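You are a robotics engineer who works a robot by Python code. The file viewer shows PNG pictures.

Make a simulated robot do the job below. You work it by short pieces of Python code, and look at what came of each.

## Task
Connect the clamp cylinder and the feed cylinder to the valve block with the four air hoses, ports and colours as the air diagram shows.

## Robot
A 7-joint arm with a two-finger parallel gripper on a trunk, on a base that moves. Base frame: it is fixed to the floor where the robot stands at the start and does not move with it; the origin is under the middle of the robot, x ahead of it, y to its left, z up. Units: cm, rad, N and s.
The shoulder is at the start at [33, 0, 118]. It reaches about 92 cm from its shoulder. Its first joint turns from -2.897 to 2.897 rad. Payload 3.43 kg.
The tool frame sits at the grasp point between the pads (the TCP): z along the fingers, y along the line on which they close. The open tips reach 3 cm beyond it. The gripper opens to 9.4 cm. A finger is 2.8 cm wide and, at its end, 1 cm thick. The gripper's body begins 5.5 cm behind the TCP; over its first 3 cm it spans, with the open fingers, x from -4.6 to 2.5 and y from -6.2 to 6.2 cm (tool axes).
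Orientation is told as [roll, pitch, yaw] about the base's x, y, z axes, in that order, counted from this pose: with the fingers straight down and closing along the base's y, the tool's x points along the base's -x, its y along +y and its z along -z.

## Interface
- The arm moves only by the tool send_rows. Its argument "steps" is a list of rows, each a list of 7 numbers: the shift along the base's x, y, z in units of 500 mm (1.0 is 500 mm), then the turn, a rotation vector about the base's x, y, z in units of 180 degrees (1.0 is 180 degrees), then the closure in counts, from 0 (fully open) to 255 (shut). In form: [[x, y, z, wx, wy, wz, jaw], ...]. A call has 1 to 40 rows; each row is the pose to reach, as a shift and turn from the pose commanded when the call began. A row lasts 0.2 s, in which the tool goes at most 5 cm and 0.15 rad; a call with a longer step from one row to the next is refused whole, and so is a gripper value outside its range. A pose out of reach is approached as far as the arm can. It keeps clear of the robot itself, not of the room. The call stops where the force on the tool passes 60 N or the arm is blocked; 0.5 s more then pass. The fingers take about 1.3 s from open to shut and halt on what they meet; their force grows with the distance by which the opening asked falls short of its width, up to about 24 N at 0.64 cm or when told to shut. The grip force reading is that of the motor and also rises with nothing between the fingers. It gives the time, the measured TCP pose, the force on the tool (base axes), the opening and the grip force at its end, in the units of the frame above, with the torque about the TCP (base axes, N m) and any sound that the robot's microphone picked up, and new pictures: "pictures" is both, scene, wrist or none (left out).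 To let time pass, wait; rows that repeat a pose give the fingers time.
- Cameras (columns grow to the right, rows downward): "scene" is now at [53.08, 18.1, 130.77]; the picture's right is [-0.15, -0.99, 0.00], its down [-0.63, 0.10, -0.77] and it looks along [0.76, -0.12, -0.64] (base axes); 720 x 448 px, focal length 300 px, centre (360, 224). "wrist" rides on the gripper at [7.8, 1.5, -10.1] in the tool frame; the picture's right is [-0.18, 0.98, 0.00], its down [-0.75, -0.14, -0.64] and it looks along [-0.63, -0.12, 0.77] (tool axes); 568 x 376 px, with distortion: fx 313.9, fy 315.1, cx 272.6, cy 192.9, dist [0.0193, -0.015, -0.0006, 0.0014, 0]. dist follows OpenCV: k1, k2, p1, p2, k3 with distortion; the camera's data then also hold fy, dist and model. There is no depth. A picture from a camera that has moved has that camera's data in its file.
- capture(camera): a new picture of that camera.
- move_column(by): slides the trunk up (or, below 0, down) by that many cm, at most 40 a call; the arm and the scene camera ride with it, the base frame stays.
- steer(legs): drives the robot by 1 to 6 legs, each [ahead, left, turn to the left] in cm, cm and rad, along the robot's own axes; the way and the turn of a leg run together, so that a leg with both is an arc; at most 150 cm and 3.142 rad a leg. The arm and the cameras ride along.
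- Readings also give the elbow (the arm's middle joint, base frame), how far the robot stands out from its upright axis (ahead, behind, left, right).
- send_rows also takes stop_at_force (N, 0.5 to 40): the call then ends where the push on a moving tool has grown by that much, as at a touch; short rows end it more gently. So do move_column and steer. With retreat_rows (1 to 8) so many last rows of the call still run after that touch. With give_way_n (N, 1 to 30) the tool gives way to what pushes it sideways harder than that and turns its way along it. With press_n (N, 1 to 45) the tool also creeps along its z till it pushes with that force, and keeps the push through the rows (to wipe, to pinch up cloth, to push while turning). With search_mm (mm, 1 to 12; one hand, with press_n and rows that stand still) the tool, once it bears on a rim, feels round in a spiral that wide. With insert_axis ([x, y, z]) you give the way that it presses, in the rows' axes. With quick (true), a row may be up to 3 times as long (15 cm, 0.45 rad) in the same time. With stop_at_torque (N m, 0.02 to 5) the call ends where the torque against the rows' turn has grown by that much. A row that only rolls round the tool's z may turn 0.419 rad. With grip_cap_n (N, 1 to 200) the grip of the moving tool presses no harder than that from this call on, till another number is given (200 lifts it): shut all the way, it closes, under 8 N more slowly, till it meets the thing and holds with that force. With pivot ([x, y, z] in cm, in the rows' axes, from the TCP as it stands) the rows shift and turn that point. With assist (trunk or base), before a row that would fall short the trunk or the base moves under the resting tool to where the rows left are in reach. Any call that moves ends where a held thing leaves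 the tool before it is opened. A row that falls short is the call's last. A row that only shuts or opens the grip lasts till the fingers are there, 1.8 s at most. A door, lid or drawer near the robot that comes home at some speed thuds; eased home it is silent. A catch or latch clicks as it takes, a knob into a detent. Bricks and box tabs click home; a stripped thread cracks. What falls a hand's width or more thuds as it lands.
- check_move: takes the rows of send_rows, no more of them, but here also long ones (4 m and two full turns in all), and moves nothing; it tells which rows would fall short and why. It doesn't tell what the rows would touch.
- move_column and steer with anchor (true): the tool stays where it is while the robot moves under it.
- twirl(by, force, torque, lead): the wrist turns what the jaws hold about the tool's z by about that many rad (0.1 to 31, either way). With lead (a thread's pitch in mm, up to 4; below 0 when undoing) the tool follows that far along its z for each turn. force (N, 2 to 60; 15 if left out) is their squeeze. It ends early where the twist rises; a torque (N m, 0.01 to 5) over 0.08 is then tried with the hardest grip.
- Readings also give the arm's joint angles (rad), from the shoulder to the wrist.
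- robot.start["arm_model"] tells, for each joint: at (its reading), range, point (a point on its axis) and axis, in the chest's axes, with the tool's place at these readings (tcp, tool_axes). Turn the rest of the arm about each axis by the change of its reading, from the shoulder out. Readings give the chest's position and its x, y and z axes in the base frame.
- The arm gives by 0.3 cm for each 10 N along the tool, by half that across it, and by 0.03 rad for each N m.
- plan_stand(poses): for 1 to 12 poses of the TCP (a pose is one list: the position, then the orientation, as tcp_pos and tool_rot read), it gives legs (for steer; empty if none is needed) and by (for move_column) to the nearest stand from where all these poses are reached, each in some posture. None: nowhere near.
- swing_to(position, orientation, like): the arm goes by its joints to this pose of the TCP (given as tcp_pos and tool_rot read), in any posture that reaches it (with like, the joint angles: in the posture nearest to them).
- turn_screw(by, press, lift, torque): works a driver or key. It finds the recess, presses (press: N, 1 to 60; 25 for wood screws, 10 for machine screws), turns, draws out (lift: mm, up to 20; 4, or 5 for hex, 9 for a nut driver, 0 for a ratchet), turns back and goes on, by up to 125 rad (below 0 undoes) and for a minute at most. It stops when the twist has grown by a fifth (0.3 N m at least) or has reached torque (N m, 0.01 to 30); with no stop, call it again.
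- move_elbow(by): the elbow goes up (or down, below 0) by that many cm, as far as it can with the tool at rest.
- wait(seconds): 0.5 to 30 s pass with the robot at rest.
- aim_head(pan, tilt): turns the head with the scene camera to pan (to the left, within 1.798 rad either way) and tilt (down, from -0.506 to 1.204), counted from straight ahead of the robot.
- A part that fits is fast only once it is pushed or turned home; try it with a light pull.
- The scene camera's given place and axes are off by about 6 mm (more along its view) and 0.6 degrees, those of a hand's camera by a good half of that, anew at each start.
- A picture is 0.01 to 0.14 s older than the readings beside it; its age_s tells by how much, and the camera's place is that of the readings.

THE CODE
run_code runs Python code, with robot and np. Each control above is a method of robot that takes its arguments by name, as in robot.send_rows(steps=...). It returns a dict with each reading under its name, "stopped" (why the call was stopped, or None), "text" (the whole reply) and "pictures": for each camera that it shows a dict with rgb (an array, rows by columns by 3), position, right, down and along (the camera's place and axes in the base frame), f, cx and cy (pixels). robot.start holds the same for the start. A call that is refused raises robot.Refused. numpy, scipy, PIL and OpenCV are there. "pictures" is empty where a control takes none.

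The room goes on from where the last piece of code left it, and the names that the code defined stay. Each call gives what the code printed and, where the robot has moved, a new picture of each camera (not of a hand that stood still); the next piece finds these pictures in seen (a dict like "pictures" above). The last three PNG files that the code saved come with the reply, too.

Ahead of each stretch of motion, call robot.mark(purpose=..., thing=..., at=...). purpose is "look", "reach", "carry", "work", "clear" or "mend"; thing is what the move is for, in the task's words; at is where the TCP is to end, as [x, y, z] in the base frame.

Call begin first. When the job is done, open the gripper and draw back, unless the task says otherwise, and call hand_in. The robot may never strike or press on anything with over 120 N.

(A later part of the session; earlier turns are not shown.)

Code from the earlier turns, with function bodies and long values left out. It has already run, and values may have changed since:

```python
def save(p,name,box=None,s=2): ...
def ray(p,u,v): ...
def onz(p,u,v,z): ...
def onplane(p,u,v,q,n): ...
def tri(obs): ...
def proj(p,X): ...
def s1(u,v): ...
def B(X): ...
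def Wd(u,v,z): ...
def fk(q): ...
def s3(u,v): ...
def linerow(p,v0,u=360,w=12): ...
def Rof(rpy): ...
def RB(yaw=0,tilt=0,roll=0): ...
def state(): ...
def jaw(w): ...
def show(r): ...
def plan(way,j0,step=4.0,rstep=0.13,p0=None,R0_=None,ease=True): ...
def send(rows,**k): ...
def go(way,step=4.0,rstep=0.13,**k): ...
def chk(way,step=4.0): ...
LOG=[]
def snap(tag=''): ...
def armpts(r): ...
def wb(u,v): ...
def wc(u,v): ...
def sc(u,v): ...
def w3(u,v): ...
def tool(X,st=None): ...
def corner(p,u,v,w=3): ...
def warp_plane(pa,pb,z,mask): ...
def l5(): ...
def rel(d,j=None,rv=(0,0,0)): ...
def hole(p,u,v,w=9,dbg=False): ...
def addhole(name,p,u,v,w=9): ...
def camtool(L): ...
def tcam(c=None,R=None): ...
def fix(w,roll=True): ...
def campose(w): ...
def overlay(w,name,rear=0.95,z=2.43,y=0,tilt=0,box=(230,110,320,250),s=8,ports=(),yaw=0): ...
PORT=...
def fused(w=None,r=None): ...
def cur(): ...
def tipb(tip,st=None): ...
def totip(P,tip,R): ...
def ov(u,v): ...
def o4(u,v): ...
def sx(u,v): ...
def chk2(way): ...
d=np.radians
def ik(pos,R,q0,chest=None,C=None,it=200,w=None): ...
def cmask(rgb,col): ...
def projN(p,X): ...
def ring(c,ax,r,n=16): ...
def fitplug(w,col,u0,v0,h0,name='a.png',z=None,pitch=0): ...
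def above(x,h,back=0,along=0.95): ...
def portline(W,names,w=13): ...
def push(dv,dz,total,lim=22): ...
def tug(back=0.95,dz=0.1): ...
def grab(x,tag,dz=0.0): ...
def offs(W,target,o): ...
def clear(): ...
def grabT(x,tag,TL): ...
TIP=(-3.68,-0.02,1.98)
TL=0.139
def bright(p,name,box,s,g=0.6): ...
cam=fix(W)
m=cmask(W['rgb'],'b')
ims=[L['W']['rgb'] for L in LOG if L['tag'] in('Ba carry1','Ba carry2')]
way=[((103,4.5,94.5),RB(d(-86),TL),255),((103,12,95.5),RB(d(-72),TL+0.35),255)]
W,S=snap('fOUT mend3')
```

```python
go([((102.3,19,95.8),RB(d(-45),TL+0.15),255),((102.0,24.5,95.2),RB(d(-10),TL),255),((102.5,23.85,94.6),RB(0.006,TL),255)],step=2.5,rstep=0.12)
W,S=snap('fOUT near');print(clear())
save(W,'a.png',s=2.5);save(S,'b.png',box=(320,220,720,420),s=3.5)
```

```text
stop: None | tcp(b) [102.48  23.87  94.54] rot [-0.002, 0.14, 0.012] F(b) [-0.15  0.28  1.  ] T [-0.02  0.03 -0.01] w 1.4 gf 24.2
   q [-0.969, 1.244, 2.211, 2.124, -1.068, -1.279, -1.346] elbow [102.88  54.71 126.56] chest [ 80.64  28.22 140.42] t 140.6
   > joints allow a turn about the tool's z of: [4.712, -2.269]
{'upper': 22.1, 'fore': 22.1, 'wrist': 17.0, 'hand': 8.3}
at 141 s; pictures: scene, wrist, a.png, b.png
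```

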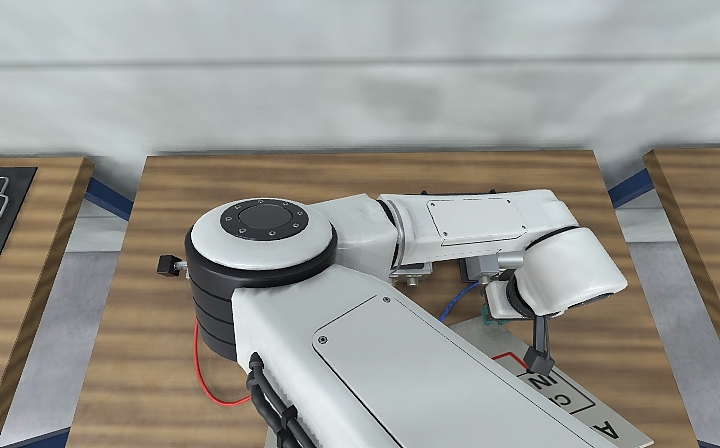

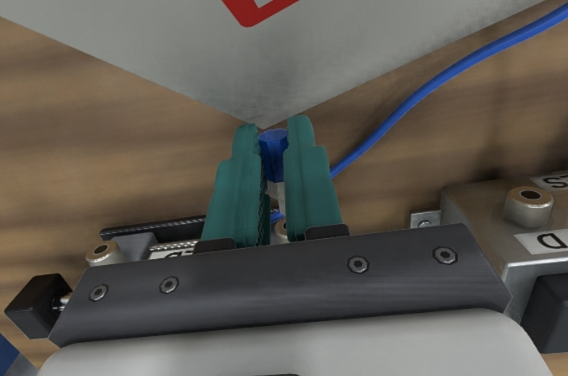

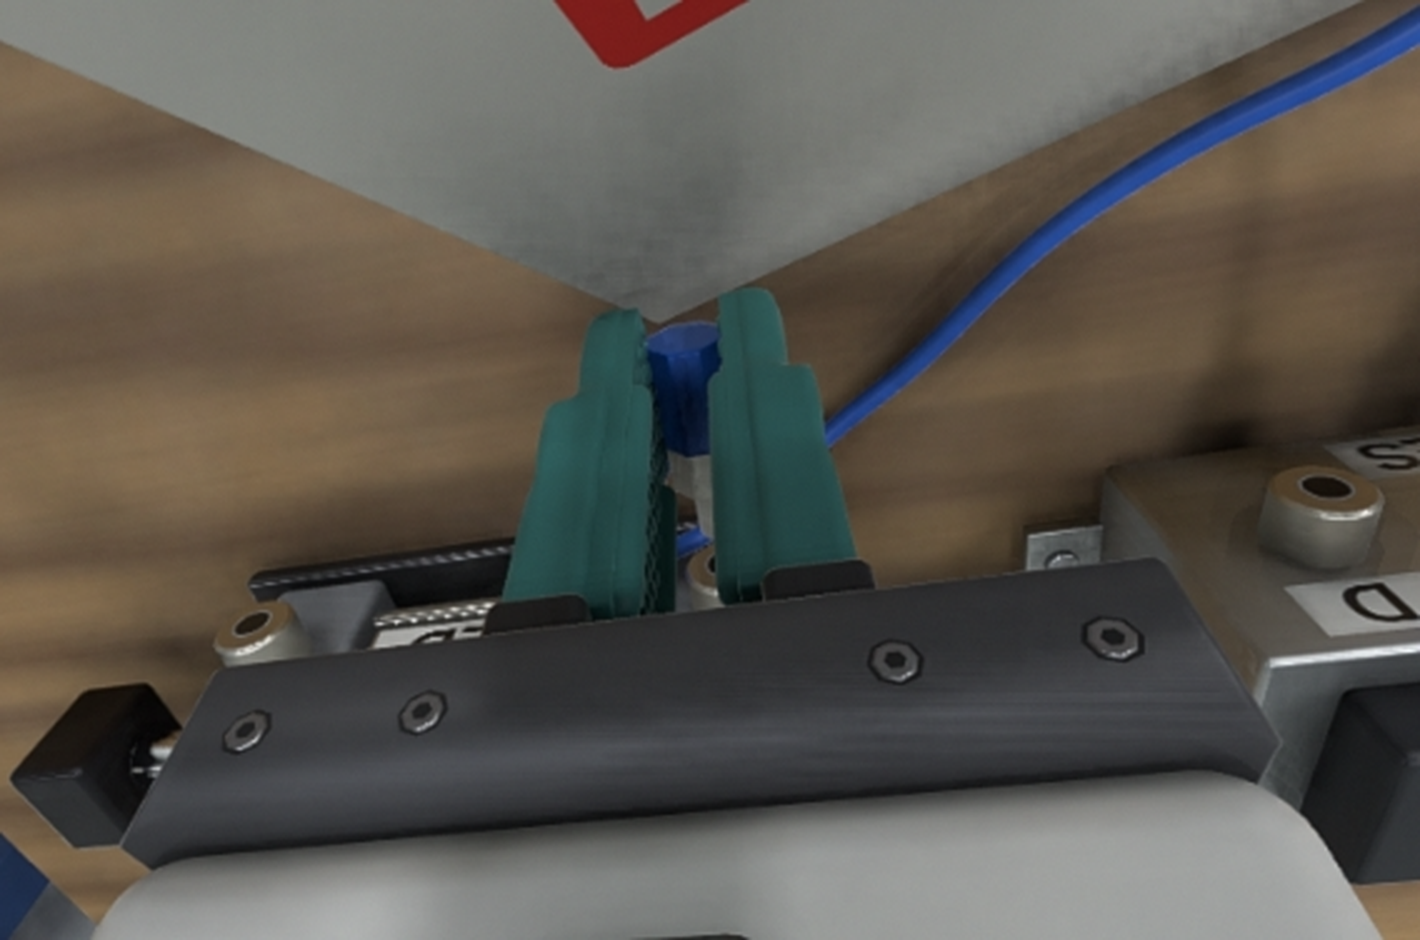

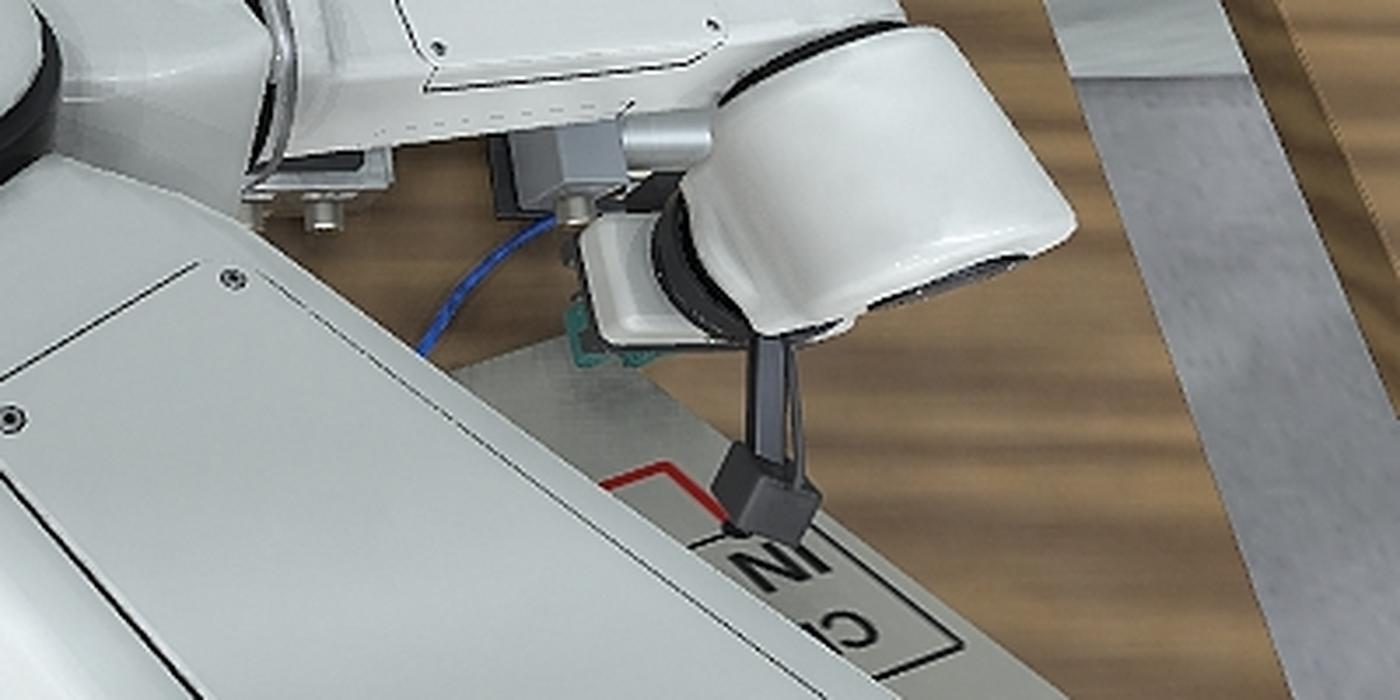

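```python
def standpose(w,c,e):
    cam=fix(w);a=B(onz(cam,*c,86.1));b=B(onz(cam,*e,86.1));dd=(b-a)/np.linalg.norm(b-a);ang=np.degrees(np.arctan2(-dd[0],dd[1]))
    n=np.array([dd[1],-dd[0],0]);print('corner',a,'angle',round(ang,1),'foot mid',a+dd*21.2,'base centre',a+dd*21.2-n*9.5,'left corner',a+dd*42.4);return a,dd,n
Lf=[L for L in LOG if L['tag']=='fOUT far'][0];L3=[L for L in LOG if L['tag']=='fOUT mend3'][0]
standpose(Lf['W'],(497/2.5,348/2.5),(778/2.5,247/2.5))
standpose(L3['W'],(792/2.5,216/2.5),(790/2.5,0))
sp=standpose(W,(659/2.5,323/2.5),(1365/2.5,0))
save(S,'a.png',s=2)
```

```text
corner [104.32  16.91  86.1 ] angle 10.5 foot mid [100.45  37.75  86.1 ] base centre [91.11 36.02 86.1 ] left corner [96.58 58.6  86.1 ]
corner [104.3   17.25  86.1 ] angle 11.2 foot mid [100.19  38.05  86.1 ] base centre [90.87 36.21 86.1 ] left corner [96.08 58.85 86.1 ]
corner [103.31  22.69  86.1 ] angle 15.9 foot mid [97.5  43.08 86.1 ] base centre [88.36 40.48 86.1 ] left corner [91.69 63.47 86.1 ]
at 141 s; pictures: a.png
```

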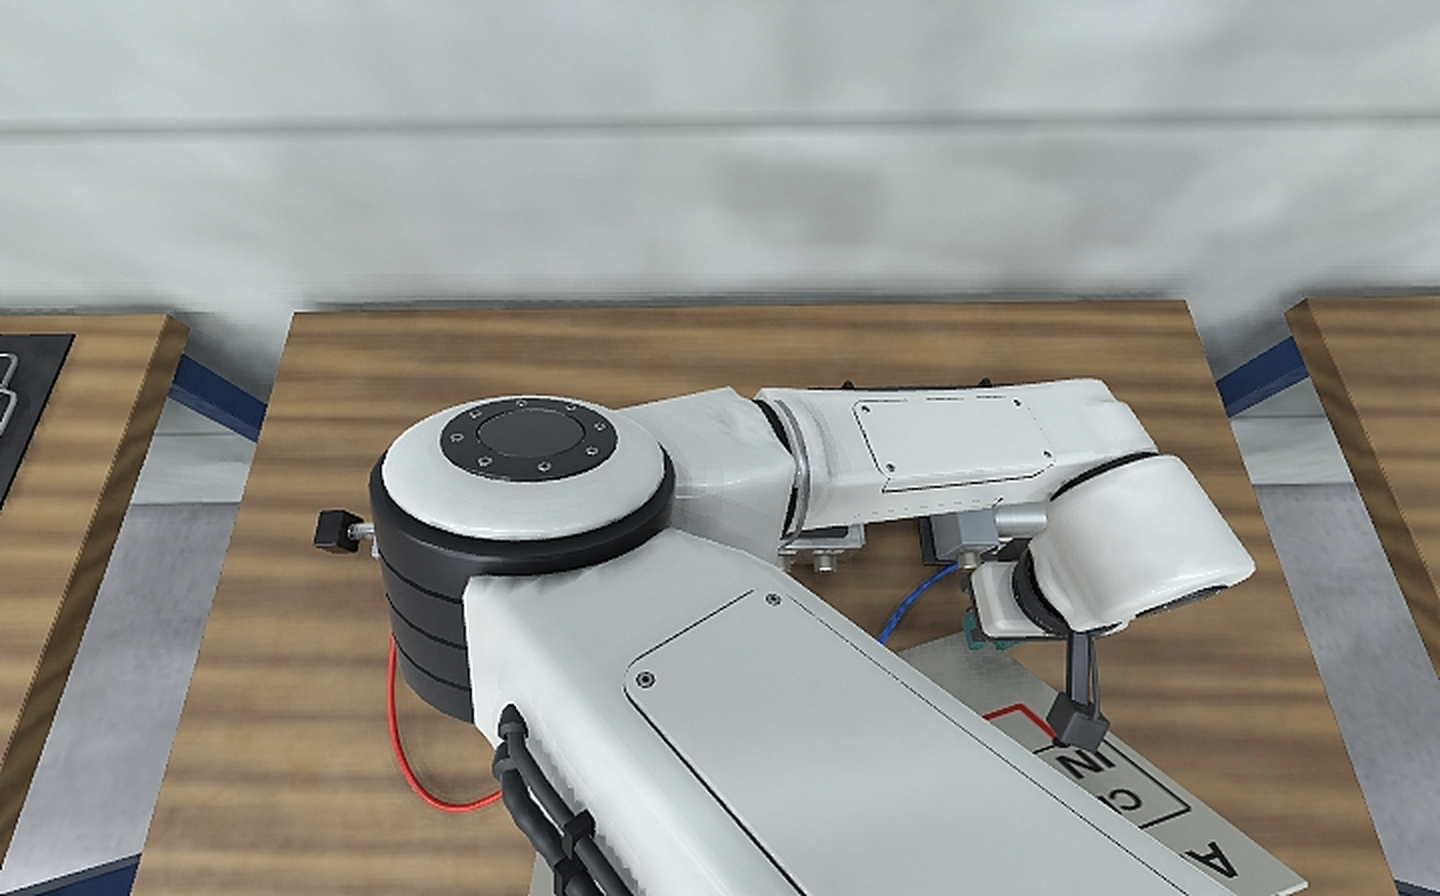

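```python
PORT.update(fOUT=(107.8,23.85,90.52),fIN=(107.88,10.85,90.52))
o=portline(W,['D','fIN'],11)
robot.mark(purpose="work",thing="second blue hose's plug into feed OUT",at=list(Wd(105.9,23.85,93)))
R=RB(0.006,TL)
go([(totip(np.array(PORT['fOUT'])-[0.55,0,0],TIP,R),R,255)],step=1.0)
W,S=snap('fOUT align')
o=portline(W,['D'],14)
du,dv,dz=offs(W,'fOUT',o);print(du,dv,dz)
overlay(W,'a.png',rear=0.81,z=2.61,tilt=TL,ports=[np.array(PORT['fOUT'])+o['D']],box=(250,170,320,250),s=14)
save(W,'b.png',s=2.5)
```

```text
D seen-model [0.36 0.08 0.  ]
fIN seen-model [ 0.39 -0.18  0.  ]
stop: None | tcp(b) [103.93  23.73  92.74] rot [-0.002, 0.135, 0.0] F(b) [-1.53  0.06  1.2 ] T [ 0.01  0.03 -0.01] w 1.4 gf 24.4
   q [-0.953, 1.225, 2.215, 2.054, -1.068, -1.253, -1.295] elbow [103.08  53.89 125.62] chest [ 80.63  28.23 140.42] t 141.7
   > joints allow a turn about the tool's z of: [4.538, -2.443]
D seen-model [ 0.2  -0.11  0.  ]
tip cam [107.31  23.68  90.51] fused [107.31  23.69  90.39] port in picture [108.    23.74  90.52]
0.6936128540032627 0.05945164009920134 0.12562285648971283
at 142 s; pictures: scene, wrist, a.png, b.png
```

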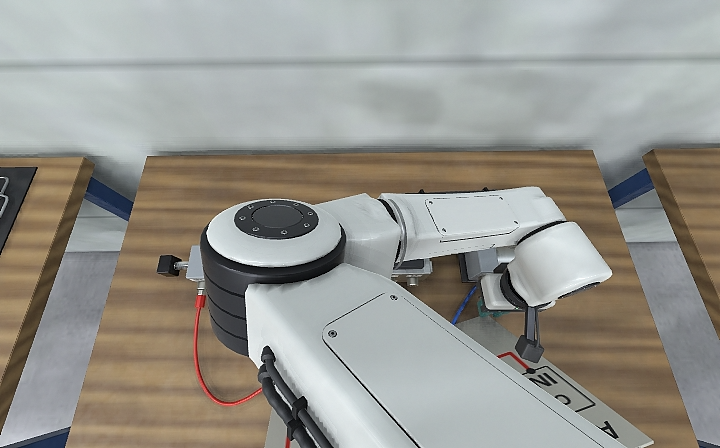

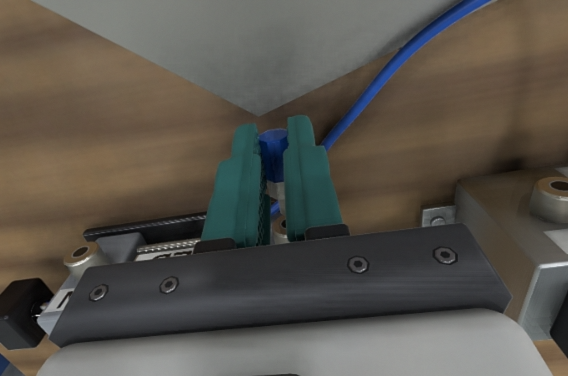

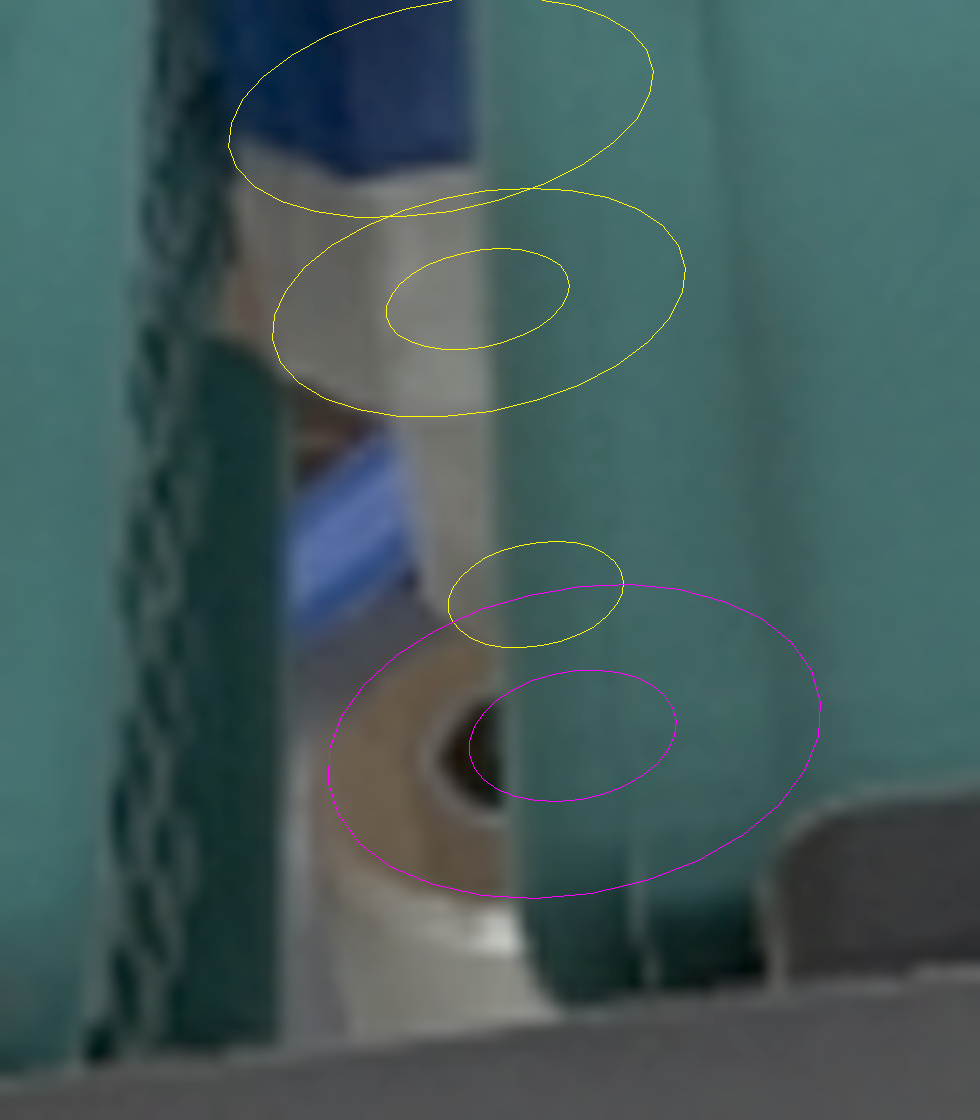

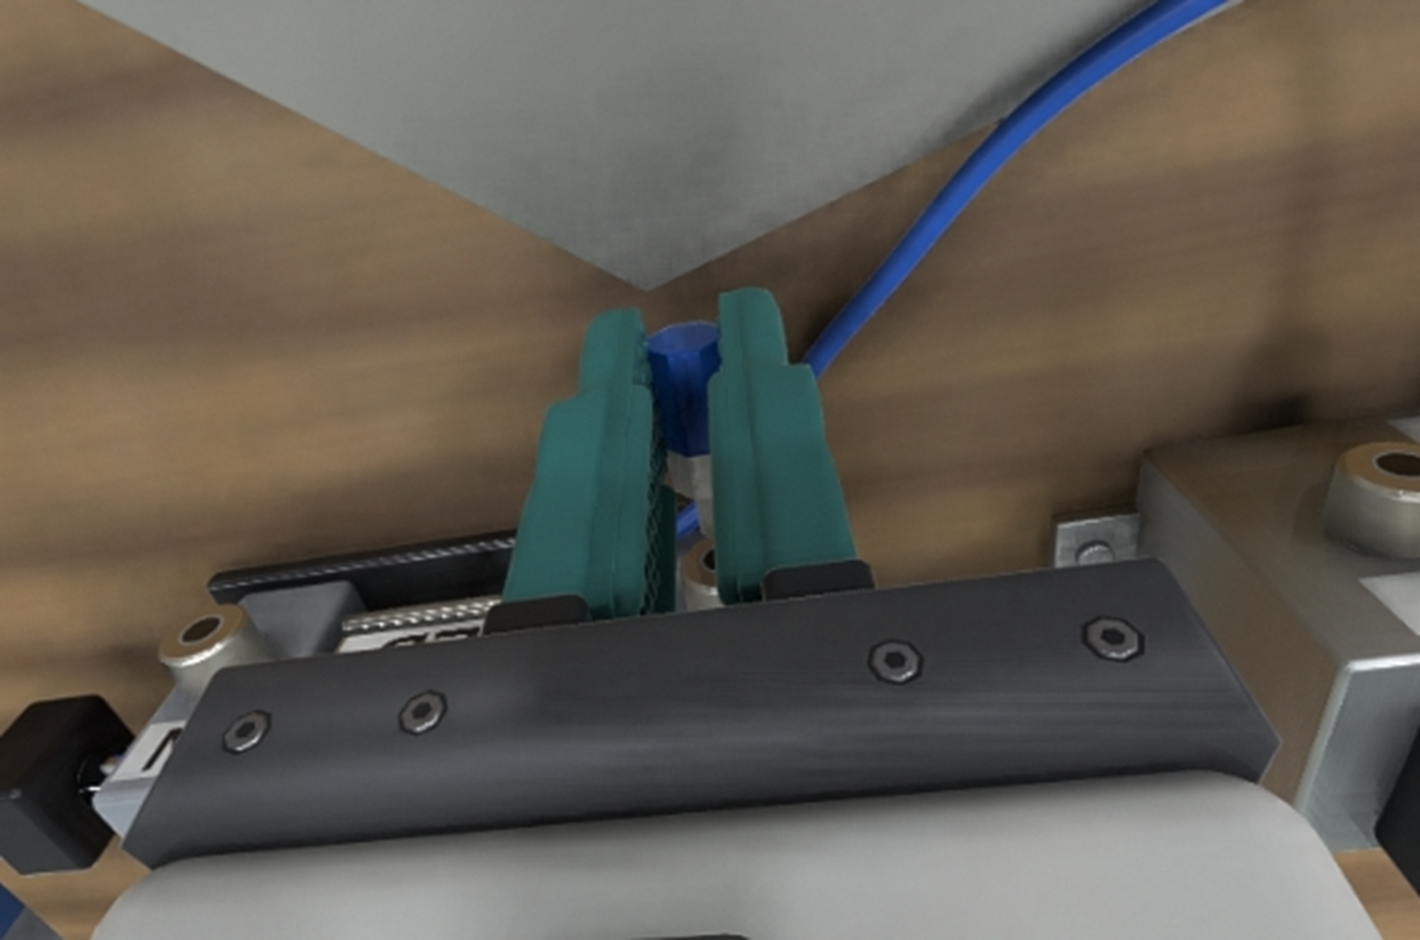

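```python
standpose(W,(647/2.5,291/2.5),(1000/2.5,120/2.5))
t,_,_=armpts(state());print('fk tcp',B(t))
push(-0.04,0.15,0.52+1.43+0.55)
W,S=snap('fOUT push')
print('tip',tipb(TIP),'port',PORT['fOUT'])
overlay(W,'a.png',rear=0.81,z=2.61,tilt=TL,ports=[PORT['fOUT']],box=(240,115,330,240),s=8)
save(W,'b.png',s=2.5)
```

```text
corner [103.18  22.65  86.1 ] angle 15.8 foot mid [97.41 43.05 86.1 ] base centre [88.27 40.46 86.1 ] left corner [91.64 63.45 86.1 ]
fk tcp [103.85  23.73  92.9 ]
stop: None | tcp(b) [105.58  23.67  92.89] rot [0.001, 0.153, -0.001] F(b) [-15.96   1.76   0.8 ] T [-0.    0.32  0.02] w 1.4 gf 23.9
   q [-0.934, 1.229, 2.183, 1.997, -1.124, -1.257, -1.239] elbow [103.49  53.68 125.91] chest [ 80.65  28.31 140.43] t 144.0
   > joints allow a turn about the tool's z of: [4.538, -2.443]
tip [108.99  23.67  90.44] port (107.8, 23.85, 90.52)
at 144 s; pictures: scene, wrist, a.png, b.png
```

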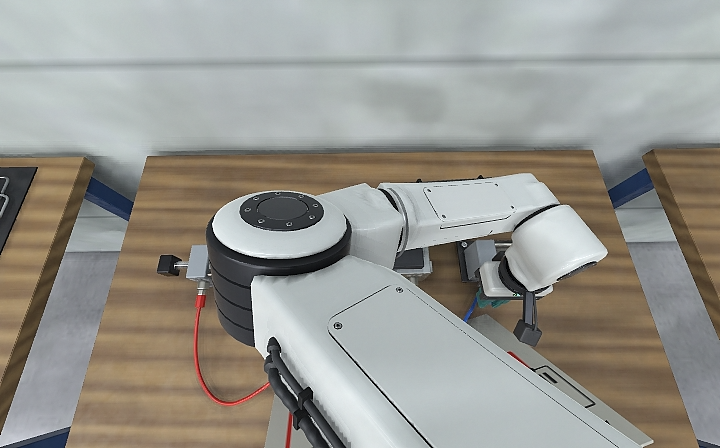

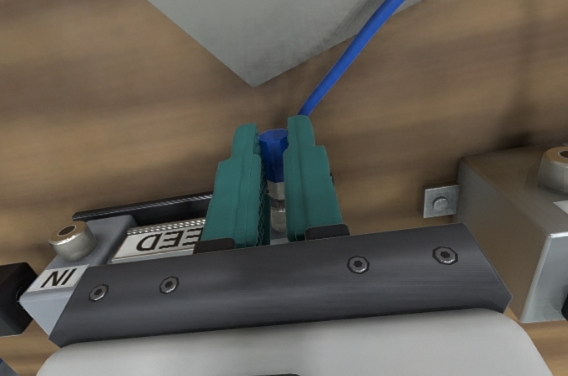

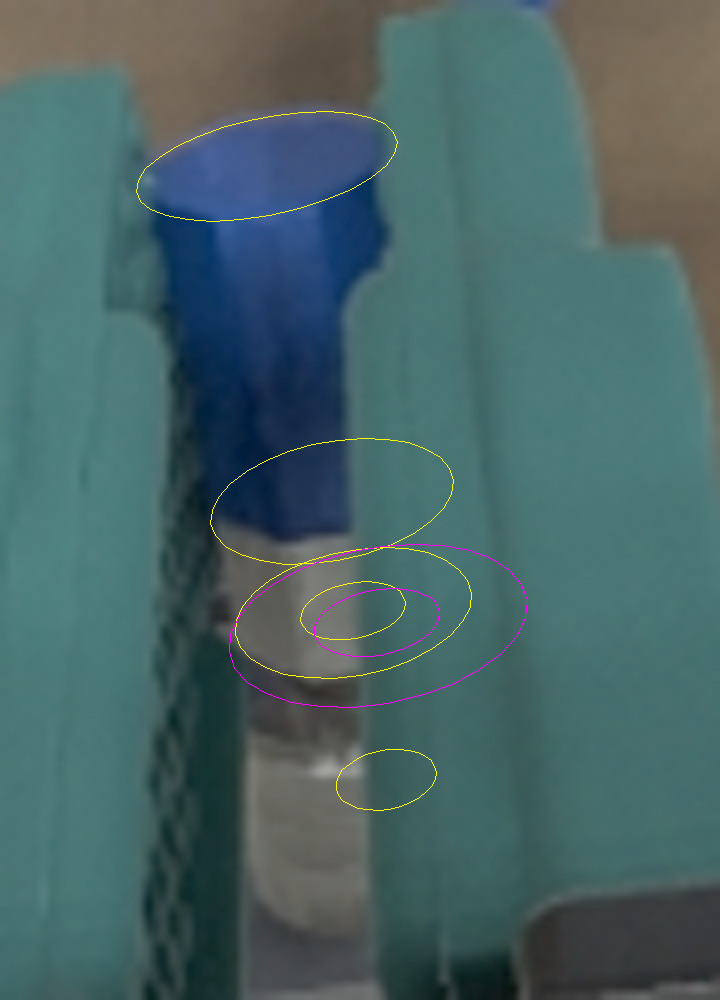

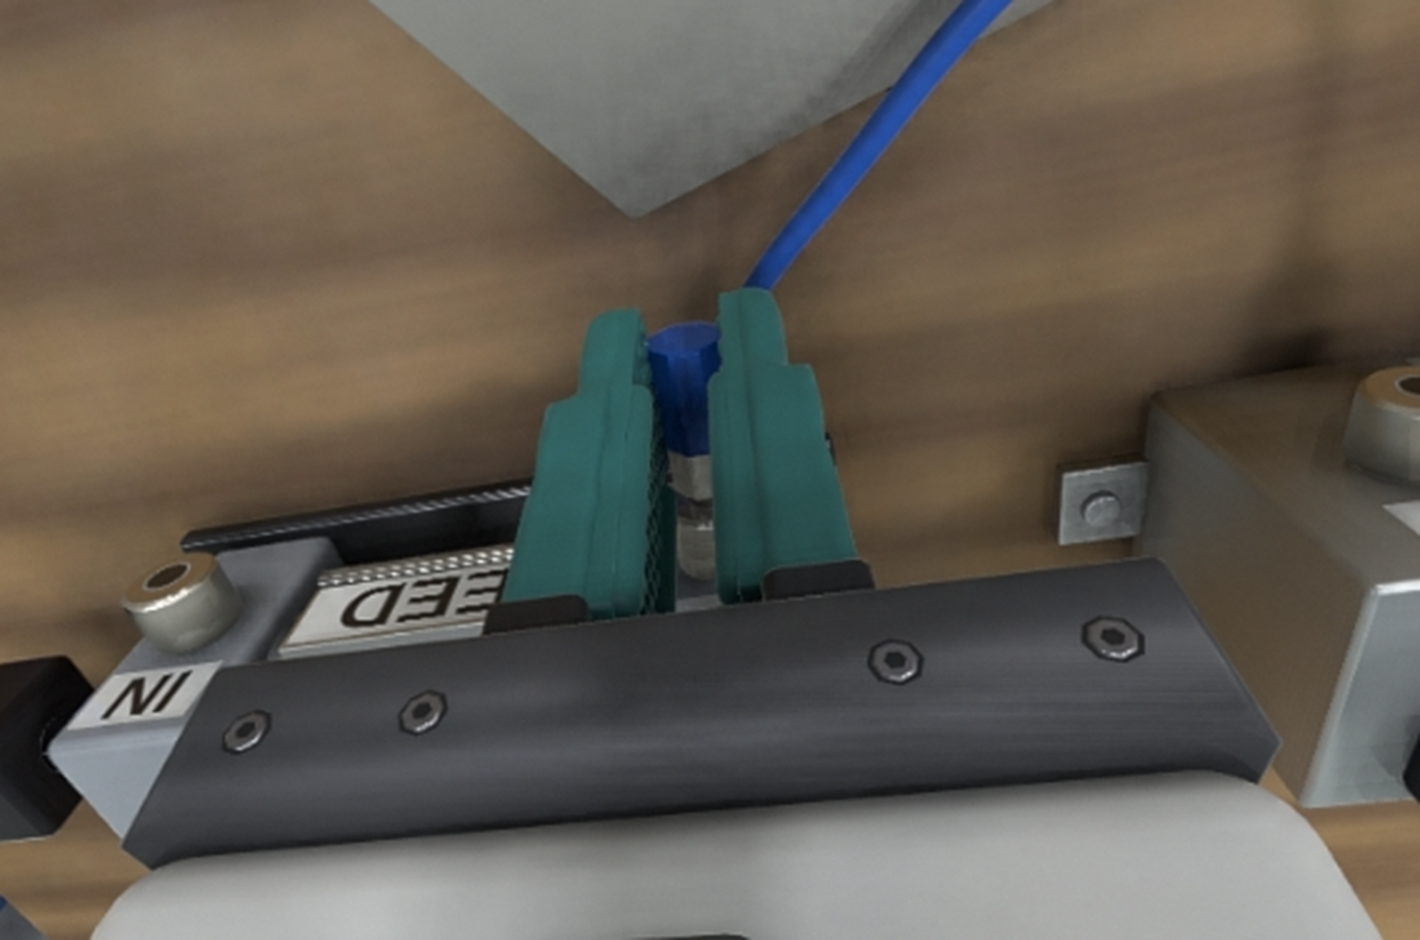

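```python
send([rel((k,0,0)) for k in (0.12,0.24,0.36,0.48)],stop_at_force=12)
W,S=snap('fOUT push2')
print('tip',tipb(TIP),'port',PORT['fOUT'])
overlay(W,'a.png',rear=0.81,z=2.61,tilt=TL,ports=[],box=(240,115,330,240),s=8)
```

```text
stop: None | tcp(b) [106.16  23.74  92.96] rot [0.001, 0.155, 0.001] F(b) [-19.76   1.47   2.  ] T [0.02 0.36 0.08] w 1.4 gf 24.2
   q [-0.92, 1.239, 2.182, 1.983, -1.141, -1.244, -1.236] elbow [103.66  53.71 126.48] chest [ 80.66  28.32 140.34] t 145.2
   > joints allow a turn about the tool's z of: [4.538, -2.443]
   > heard: snap
tip [109.45  23.71  90.52] port (107.8, 23.85, 90.52)
at 145 s; pictures: scene, wrist, a.png
```

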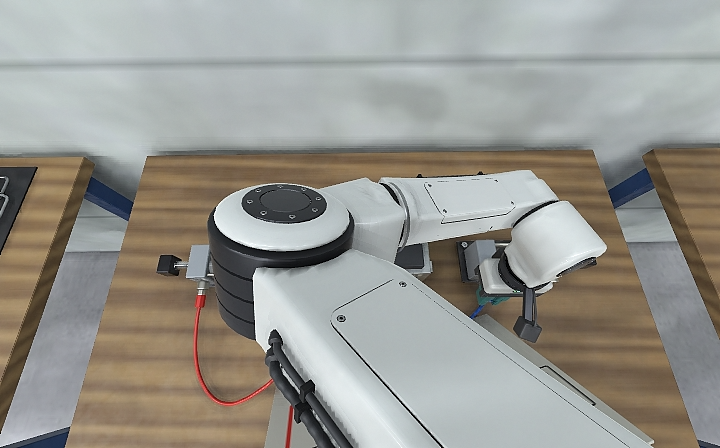

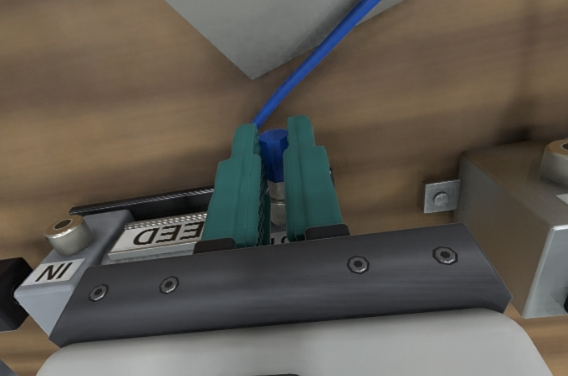

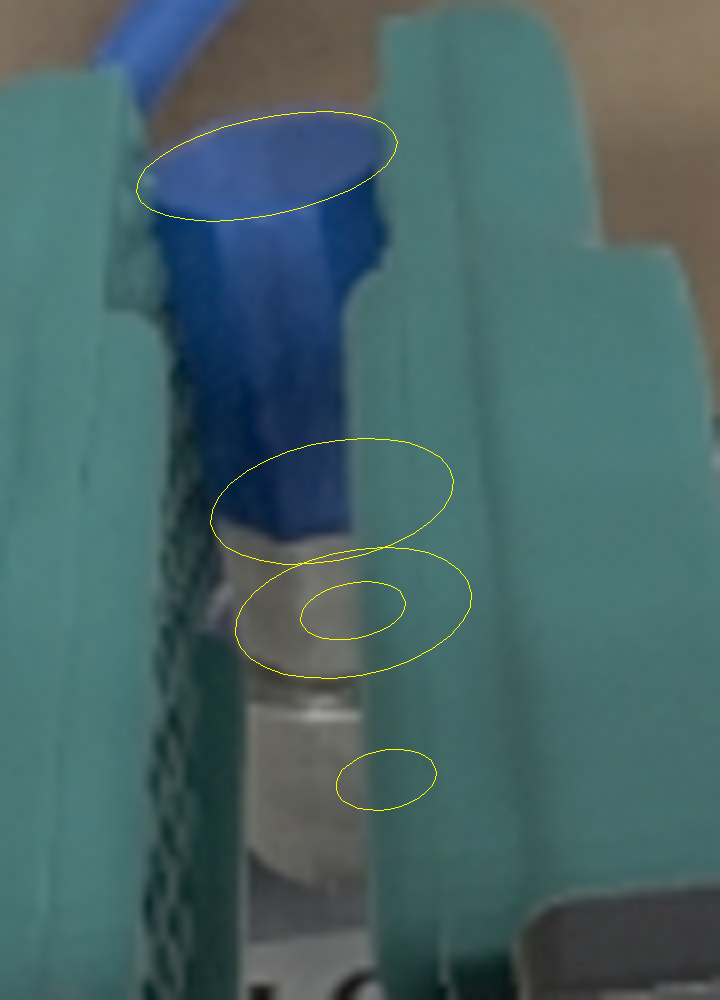

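```python
f,mv=tug(0.98,0.05)
if f>1.5 and mv<0.25:
    robot.mark(purpose="clear",thing="second blue hose at feed OUT",at=list(Wd(104,4,112)))
    send([rel((0.2,0,0)),rel((0.2,0,0),jaw(3.0))])
    W0_,_=snap('fOUT open');save(W0_,'c.png',s=2.5)
    go([((106,23.7,100),RB(0,TL),jaw(3.0)),((105,14,108),RB(d(-20),0.05),jaw(3.2)),((101,3,114),RB(d(-45),0),jaw(3.4))])
    W,S=snap('after fOUT');print(clear())
    save(W,'a.png',s=2.5);save(S,'b.png',s=2)
```

```text
stop: None | tcp(b) [106.12  23.75  92.91] rot [0.0, 0.136, 0.001] F(b) [ 3.64 -0.65 -2.4 ] T [-0.01  0.06 -0.03] w 1.4 gf 23.7
   q [-0.927, 1.239, 2.185, 2.002, -1.114, -1.244, -1.253] elbow [103.78  53.91 126.27] chest [ 80.71  28.27 140.41] t 145.9
   > joints allow a turn about the tool's z of: [4.538, -2.443]
tip before/after pull [109.45  23.71  90.52] [109.37  23.72  90.5 ]
stop: None | tcp(b) [106.11  23.72  92.92] rot [0.0, 0.136, -0.001] F(b) [-0.36  0.35  0.5 ] T [-0.03  0.02 -0.01] w 2.94 gf 0.0
   q [-0.929, 1.239, 2.183, 2.002, -1.114, -1.244, -1.253] elbow [103.91  53.69 126.3 ] chest [ 80.66  28.28 140.43] t 146.8
   > joints allow a turn about the tool's z of: [4.538, -2.443]
stop: None | tcp(b) [101.15   2.9  113.86] rot [0.006, 0.003, -0.783] F(b) [-0.23  0.17  0.2 ] T [0.01 0.   0.  ] w 3.38 gf 0.0
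   q [-0.194, 1.454, 1.695, 2.185, -1.405, -1.545, -1.225] elbow [117.62  31.47 136.47] chest [ 80.74  28.23 140.93] t 149.3
   > joints allow a turn about the tool's z of: [4.189, -1.92]
{'upper': 27.1, 'fore': 31.0, 'wrist': 27.3, 'hand': 18.3}
at 149 s; pictures: scene, wrist, c.png, a.png, b.png
```

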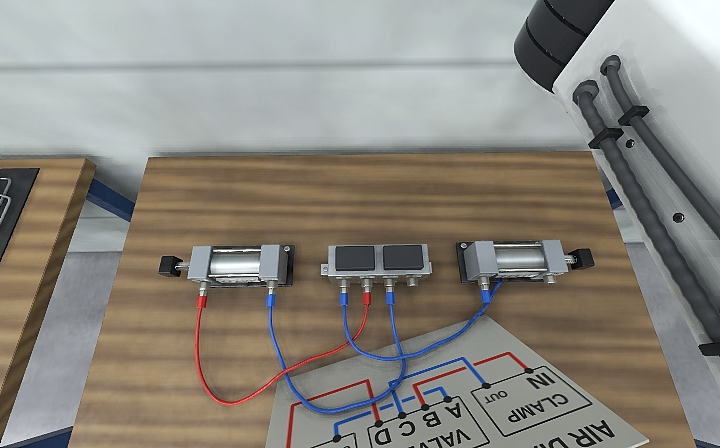

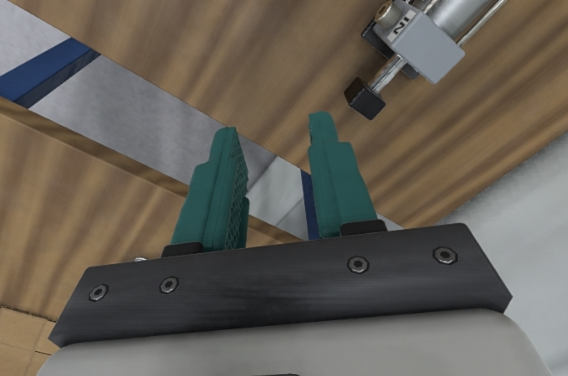

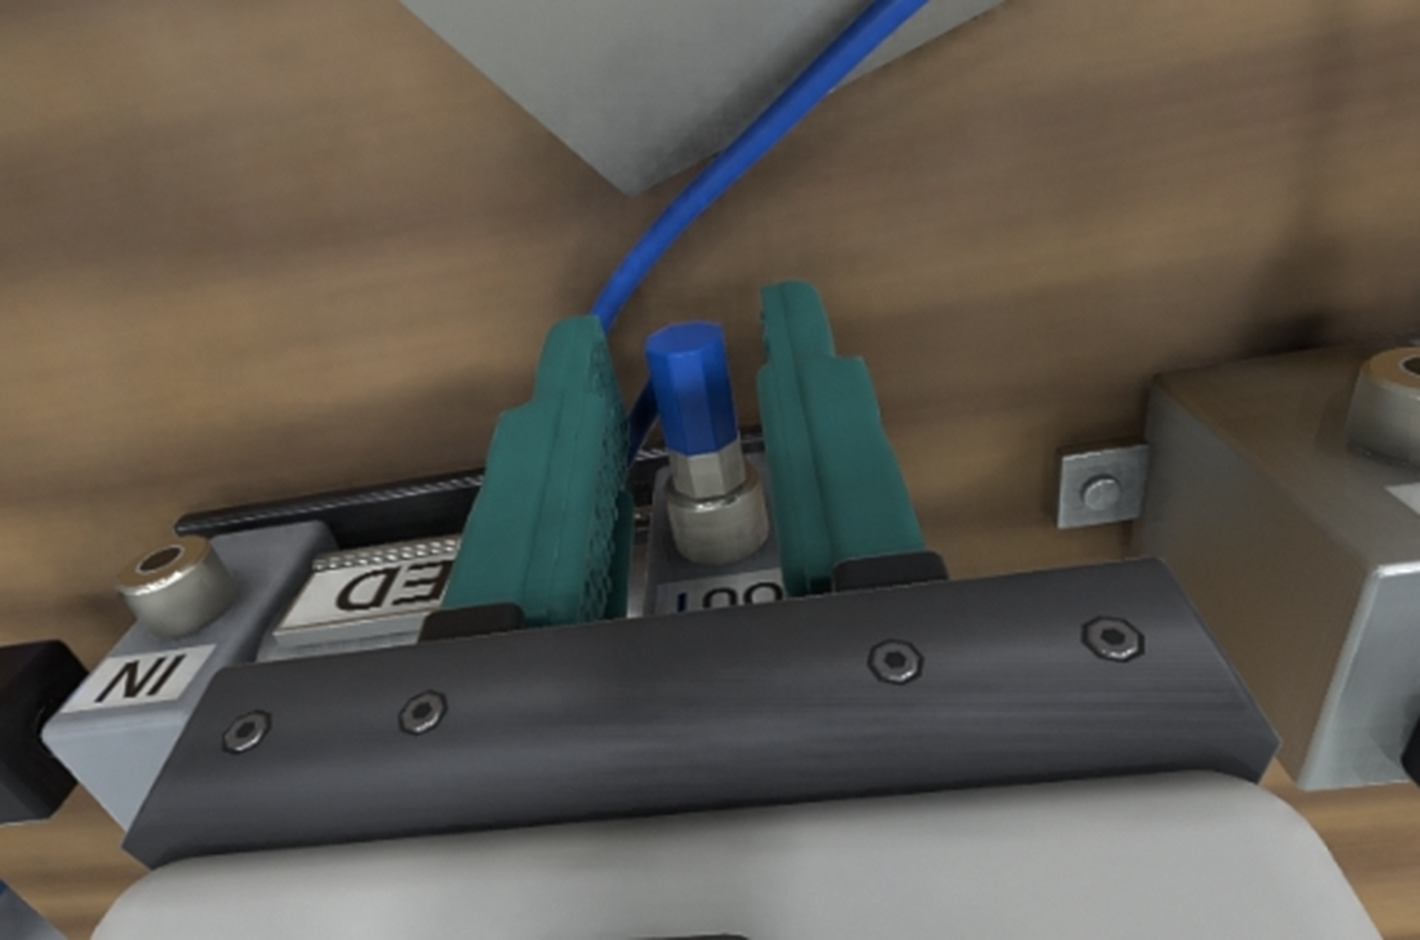

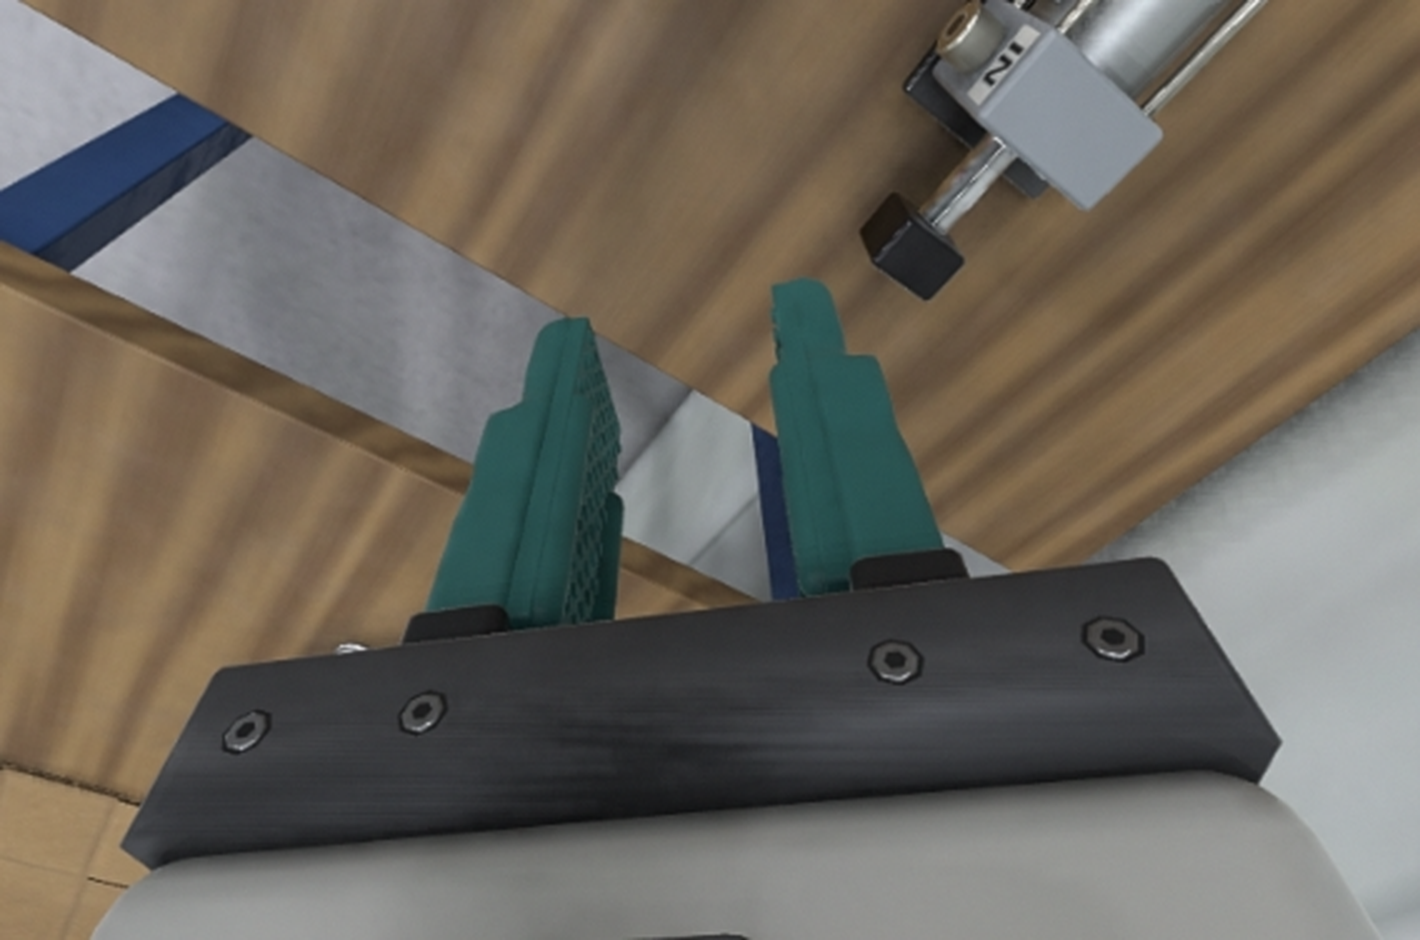

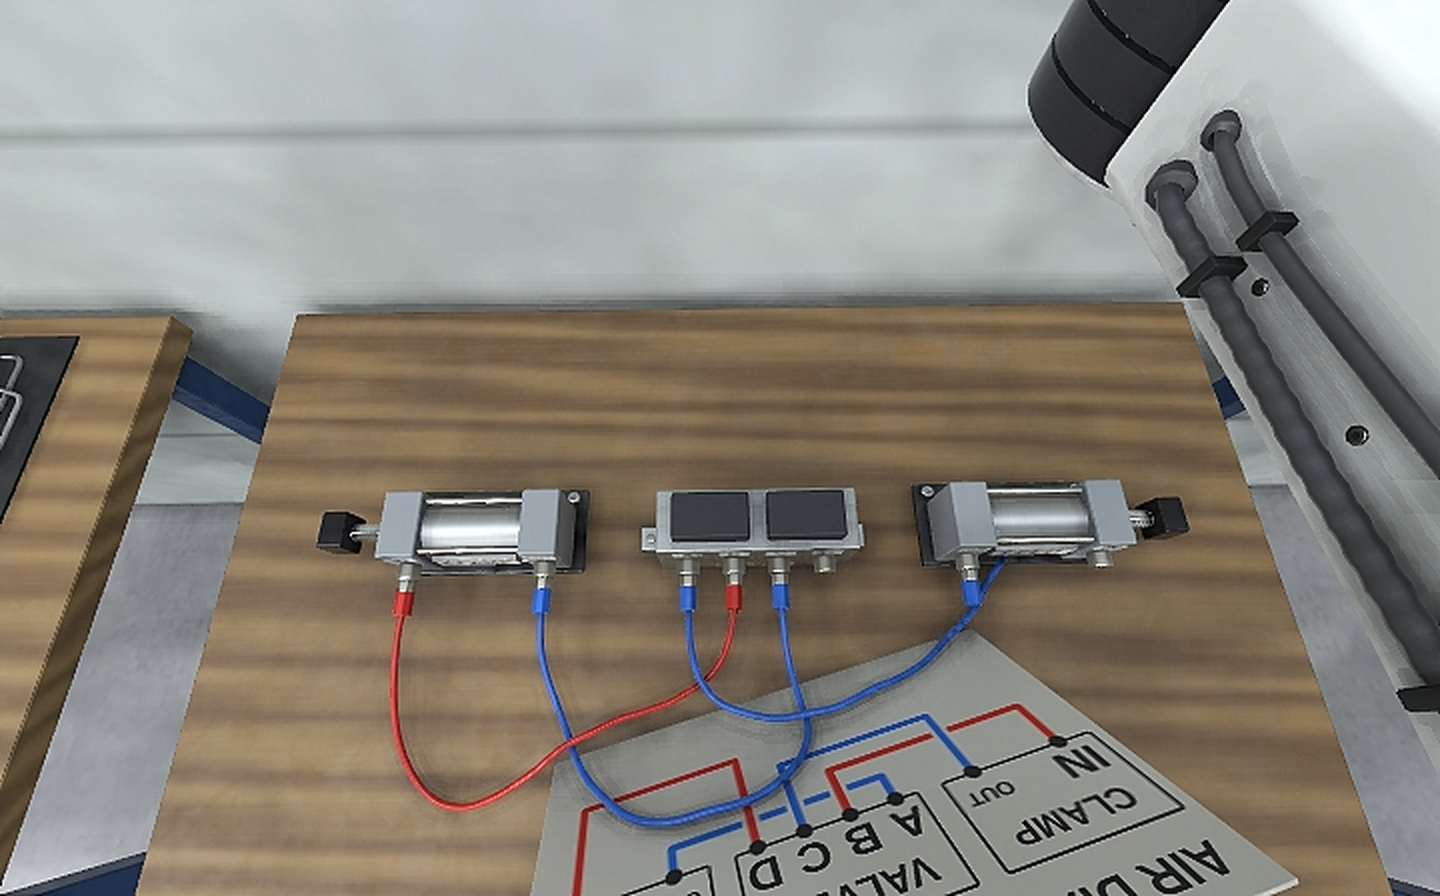

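```python
SA=S
bright(SA,'c.png',(320,270,520,400),7,0.9)
robot.mark(purpose="mend",thing="second blue hose, hairpin at feed OUT",at=list(Wd(96,46.5,94.5)))
way=[((105,26,112),RB(d(-62)),jaw(2.6)),((99,44,106),RB(d(-72)),jaw(2.2)),((97,48,101),RB(d(-74)),jaw(2.2))]
chk(way)
go(way)
W,S=snap('dress pre');print(clear())
save(W,'a.png',s=2.5)
```

```text
14 rows: every row is in reach
stop: None | tcp(b) [ 96.88  48.16 101.41] rot [-0.005, 0.001, -1.288] F(b) [ 1.22 -0.01  0.8 ] T [ 0.04 -0.02  0.02] w 2.23 gf 0.1
   q [-1.881, 1.534, 2.178, 2.248, -1.134, -1.141, 0.808] elbow [ 72.49  64.55 137.21] chest [ 80.77  28.2  140.52] t 153.0
   > joints allow a turn about the tool's z of: [1.047, -4.538]
{'upper': 25.6, 'fore': 17.5, 'wrist': 17.4, 'hand': 10.2}
at 153 s; pictures: scene, wrist, c.png, a.png
```

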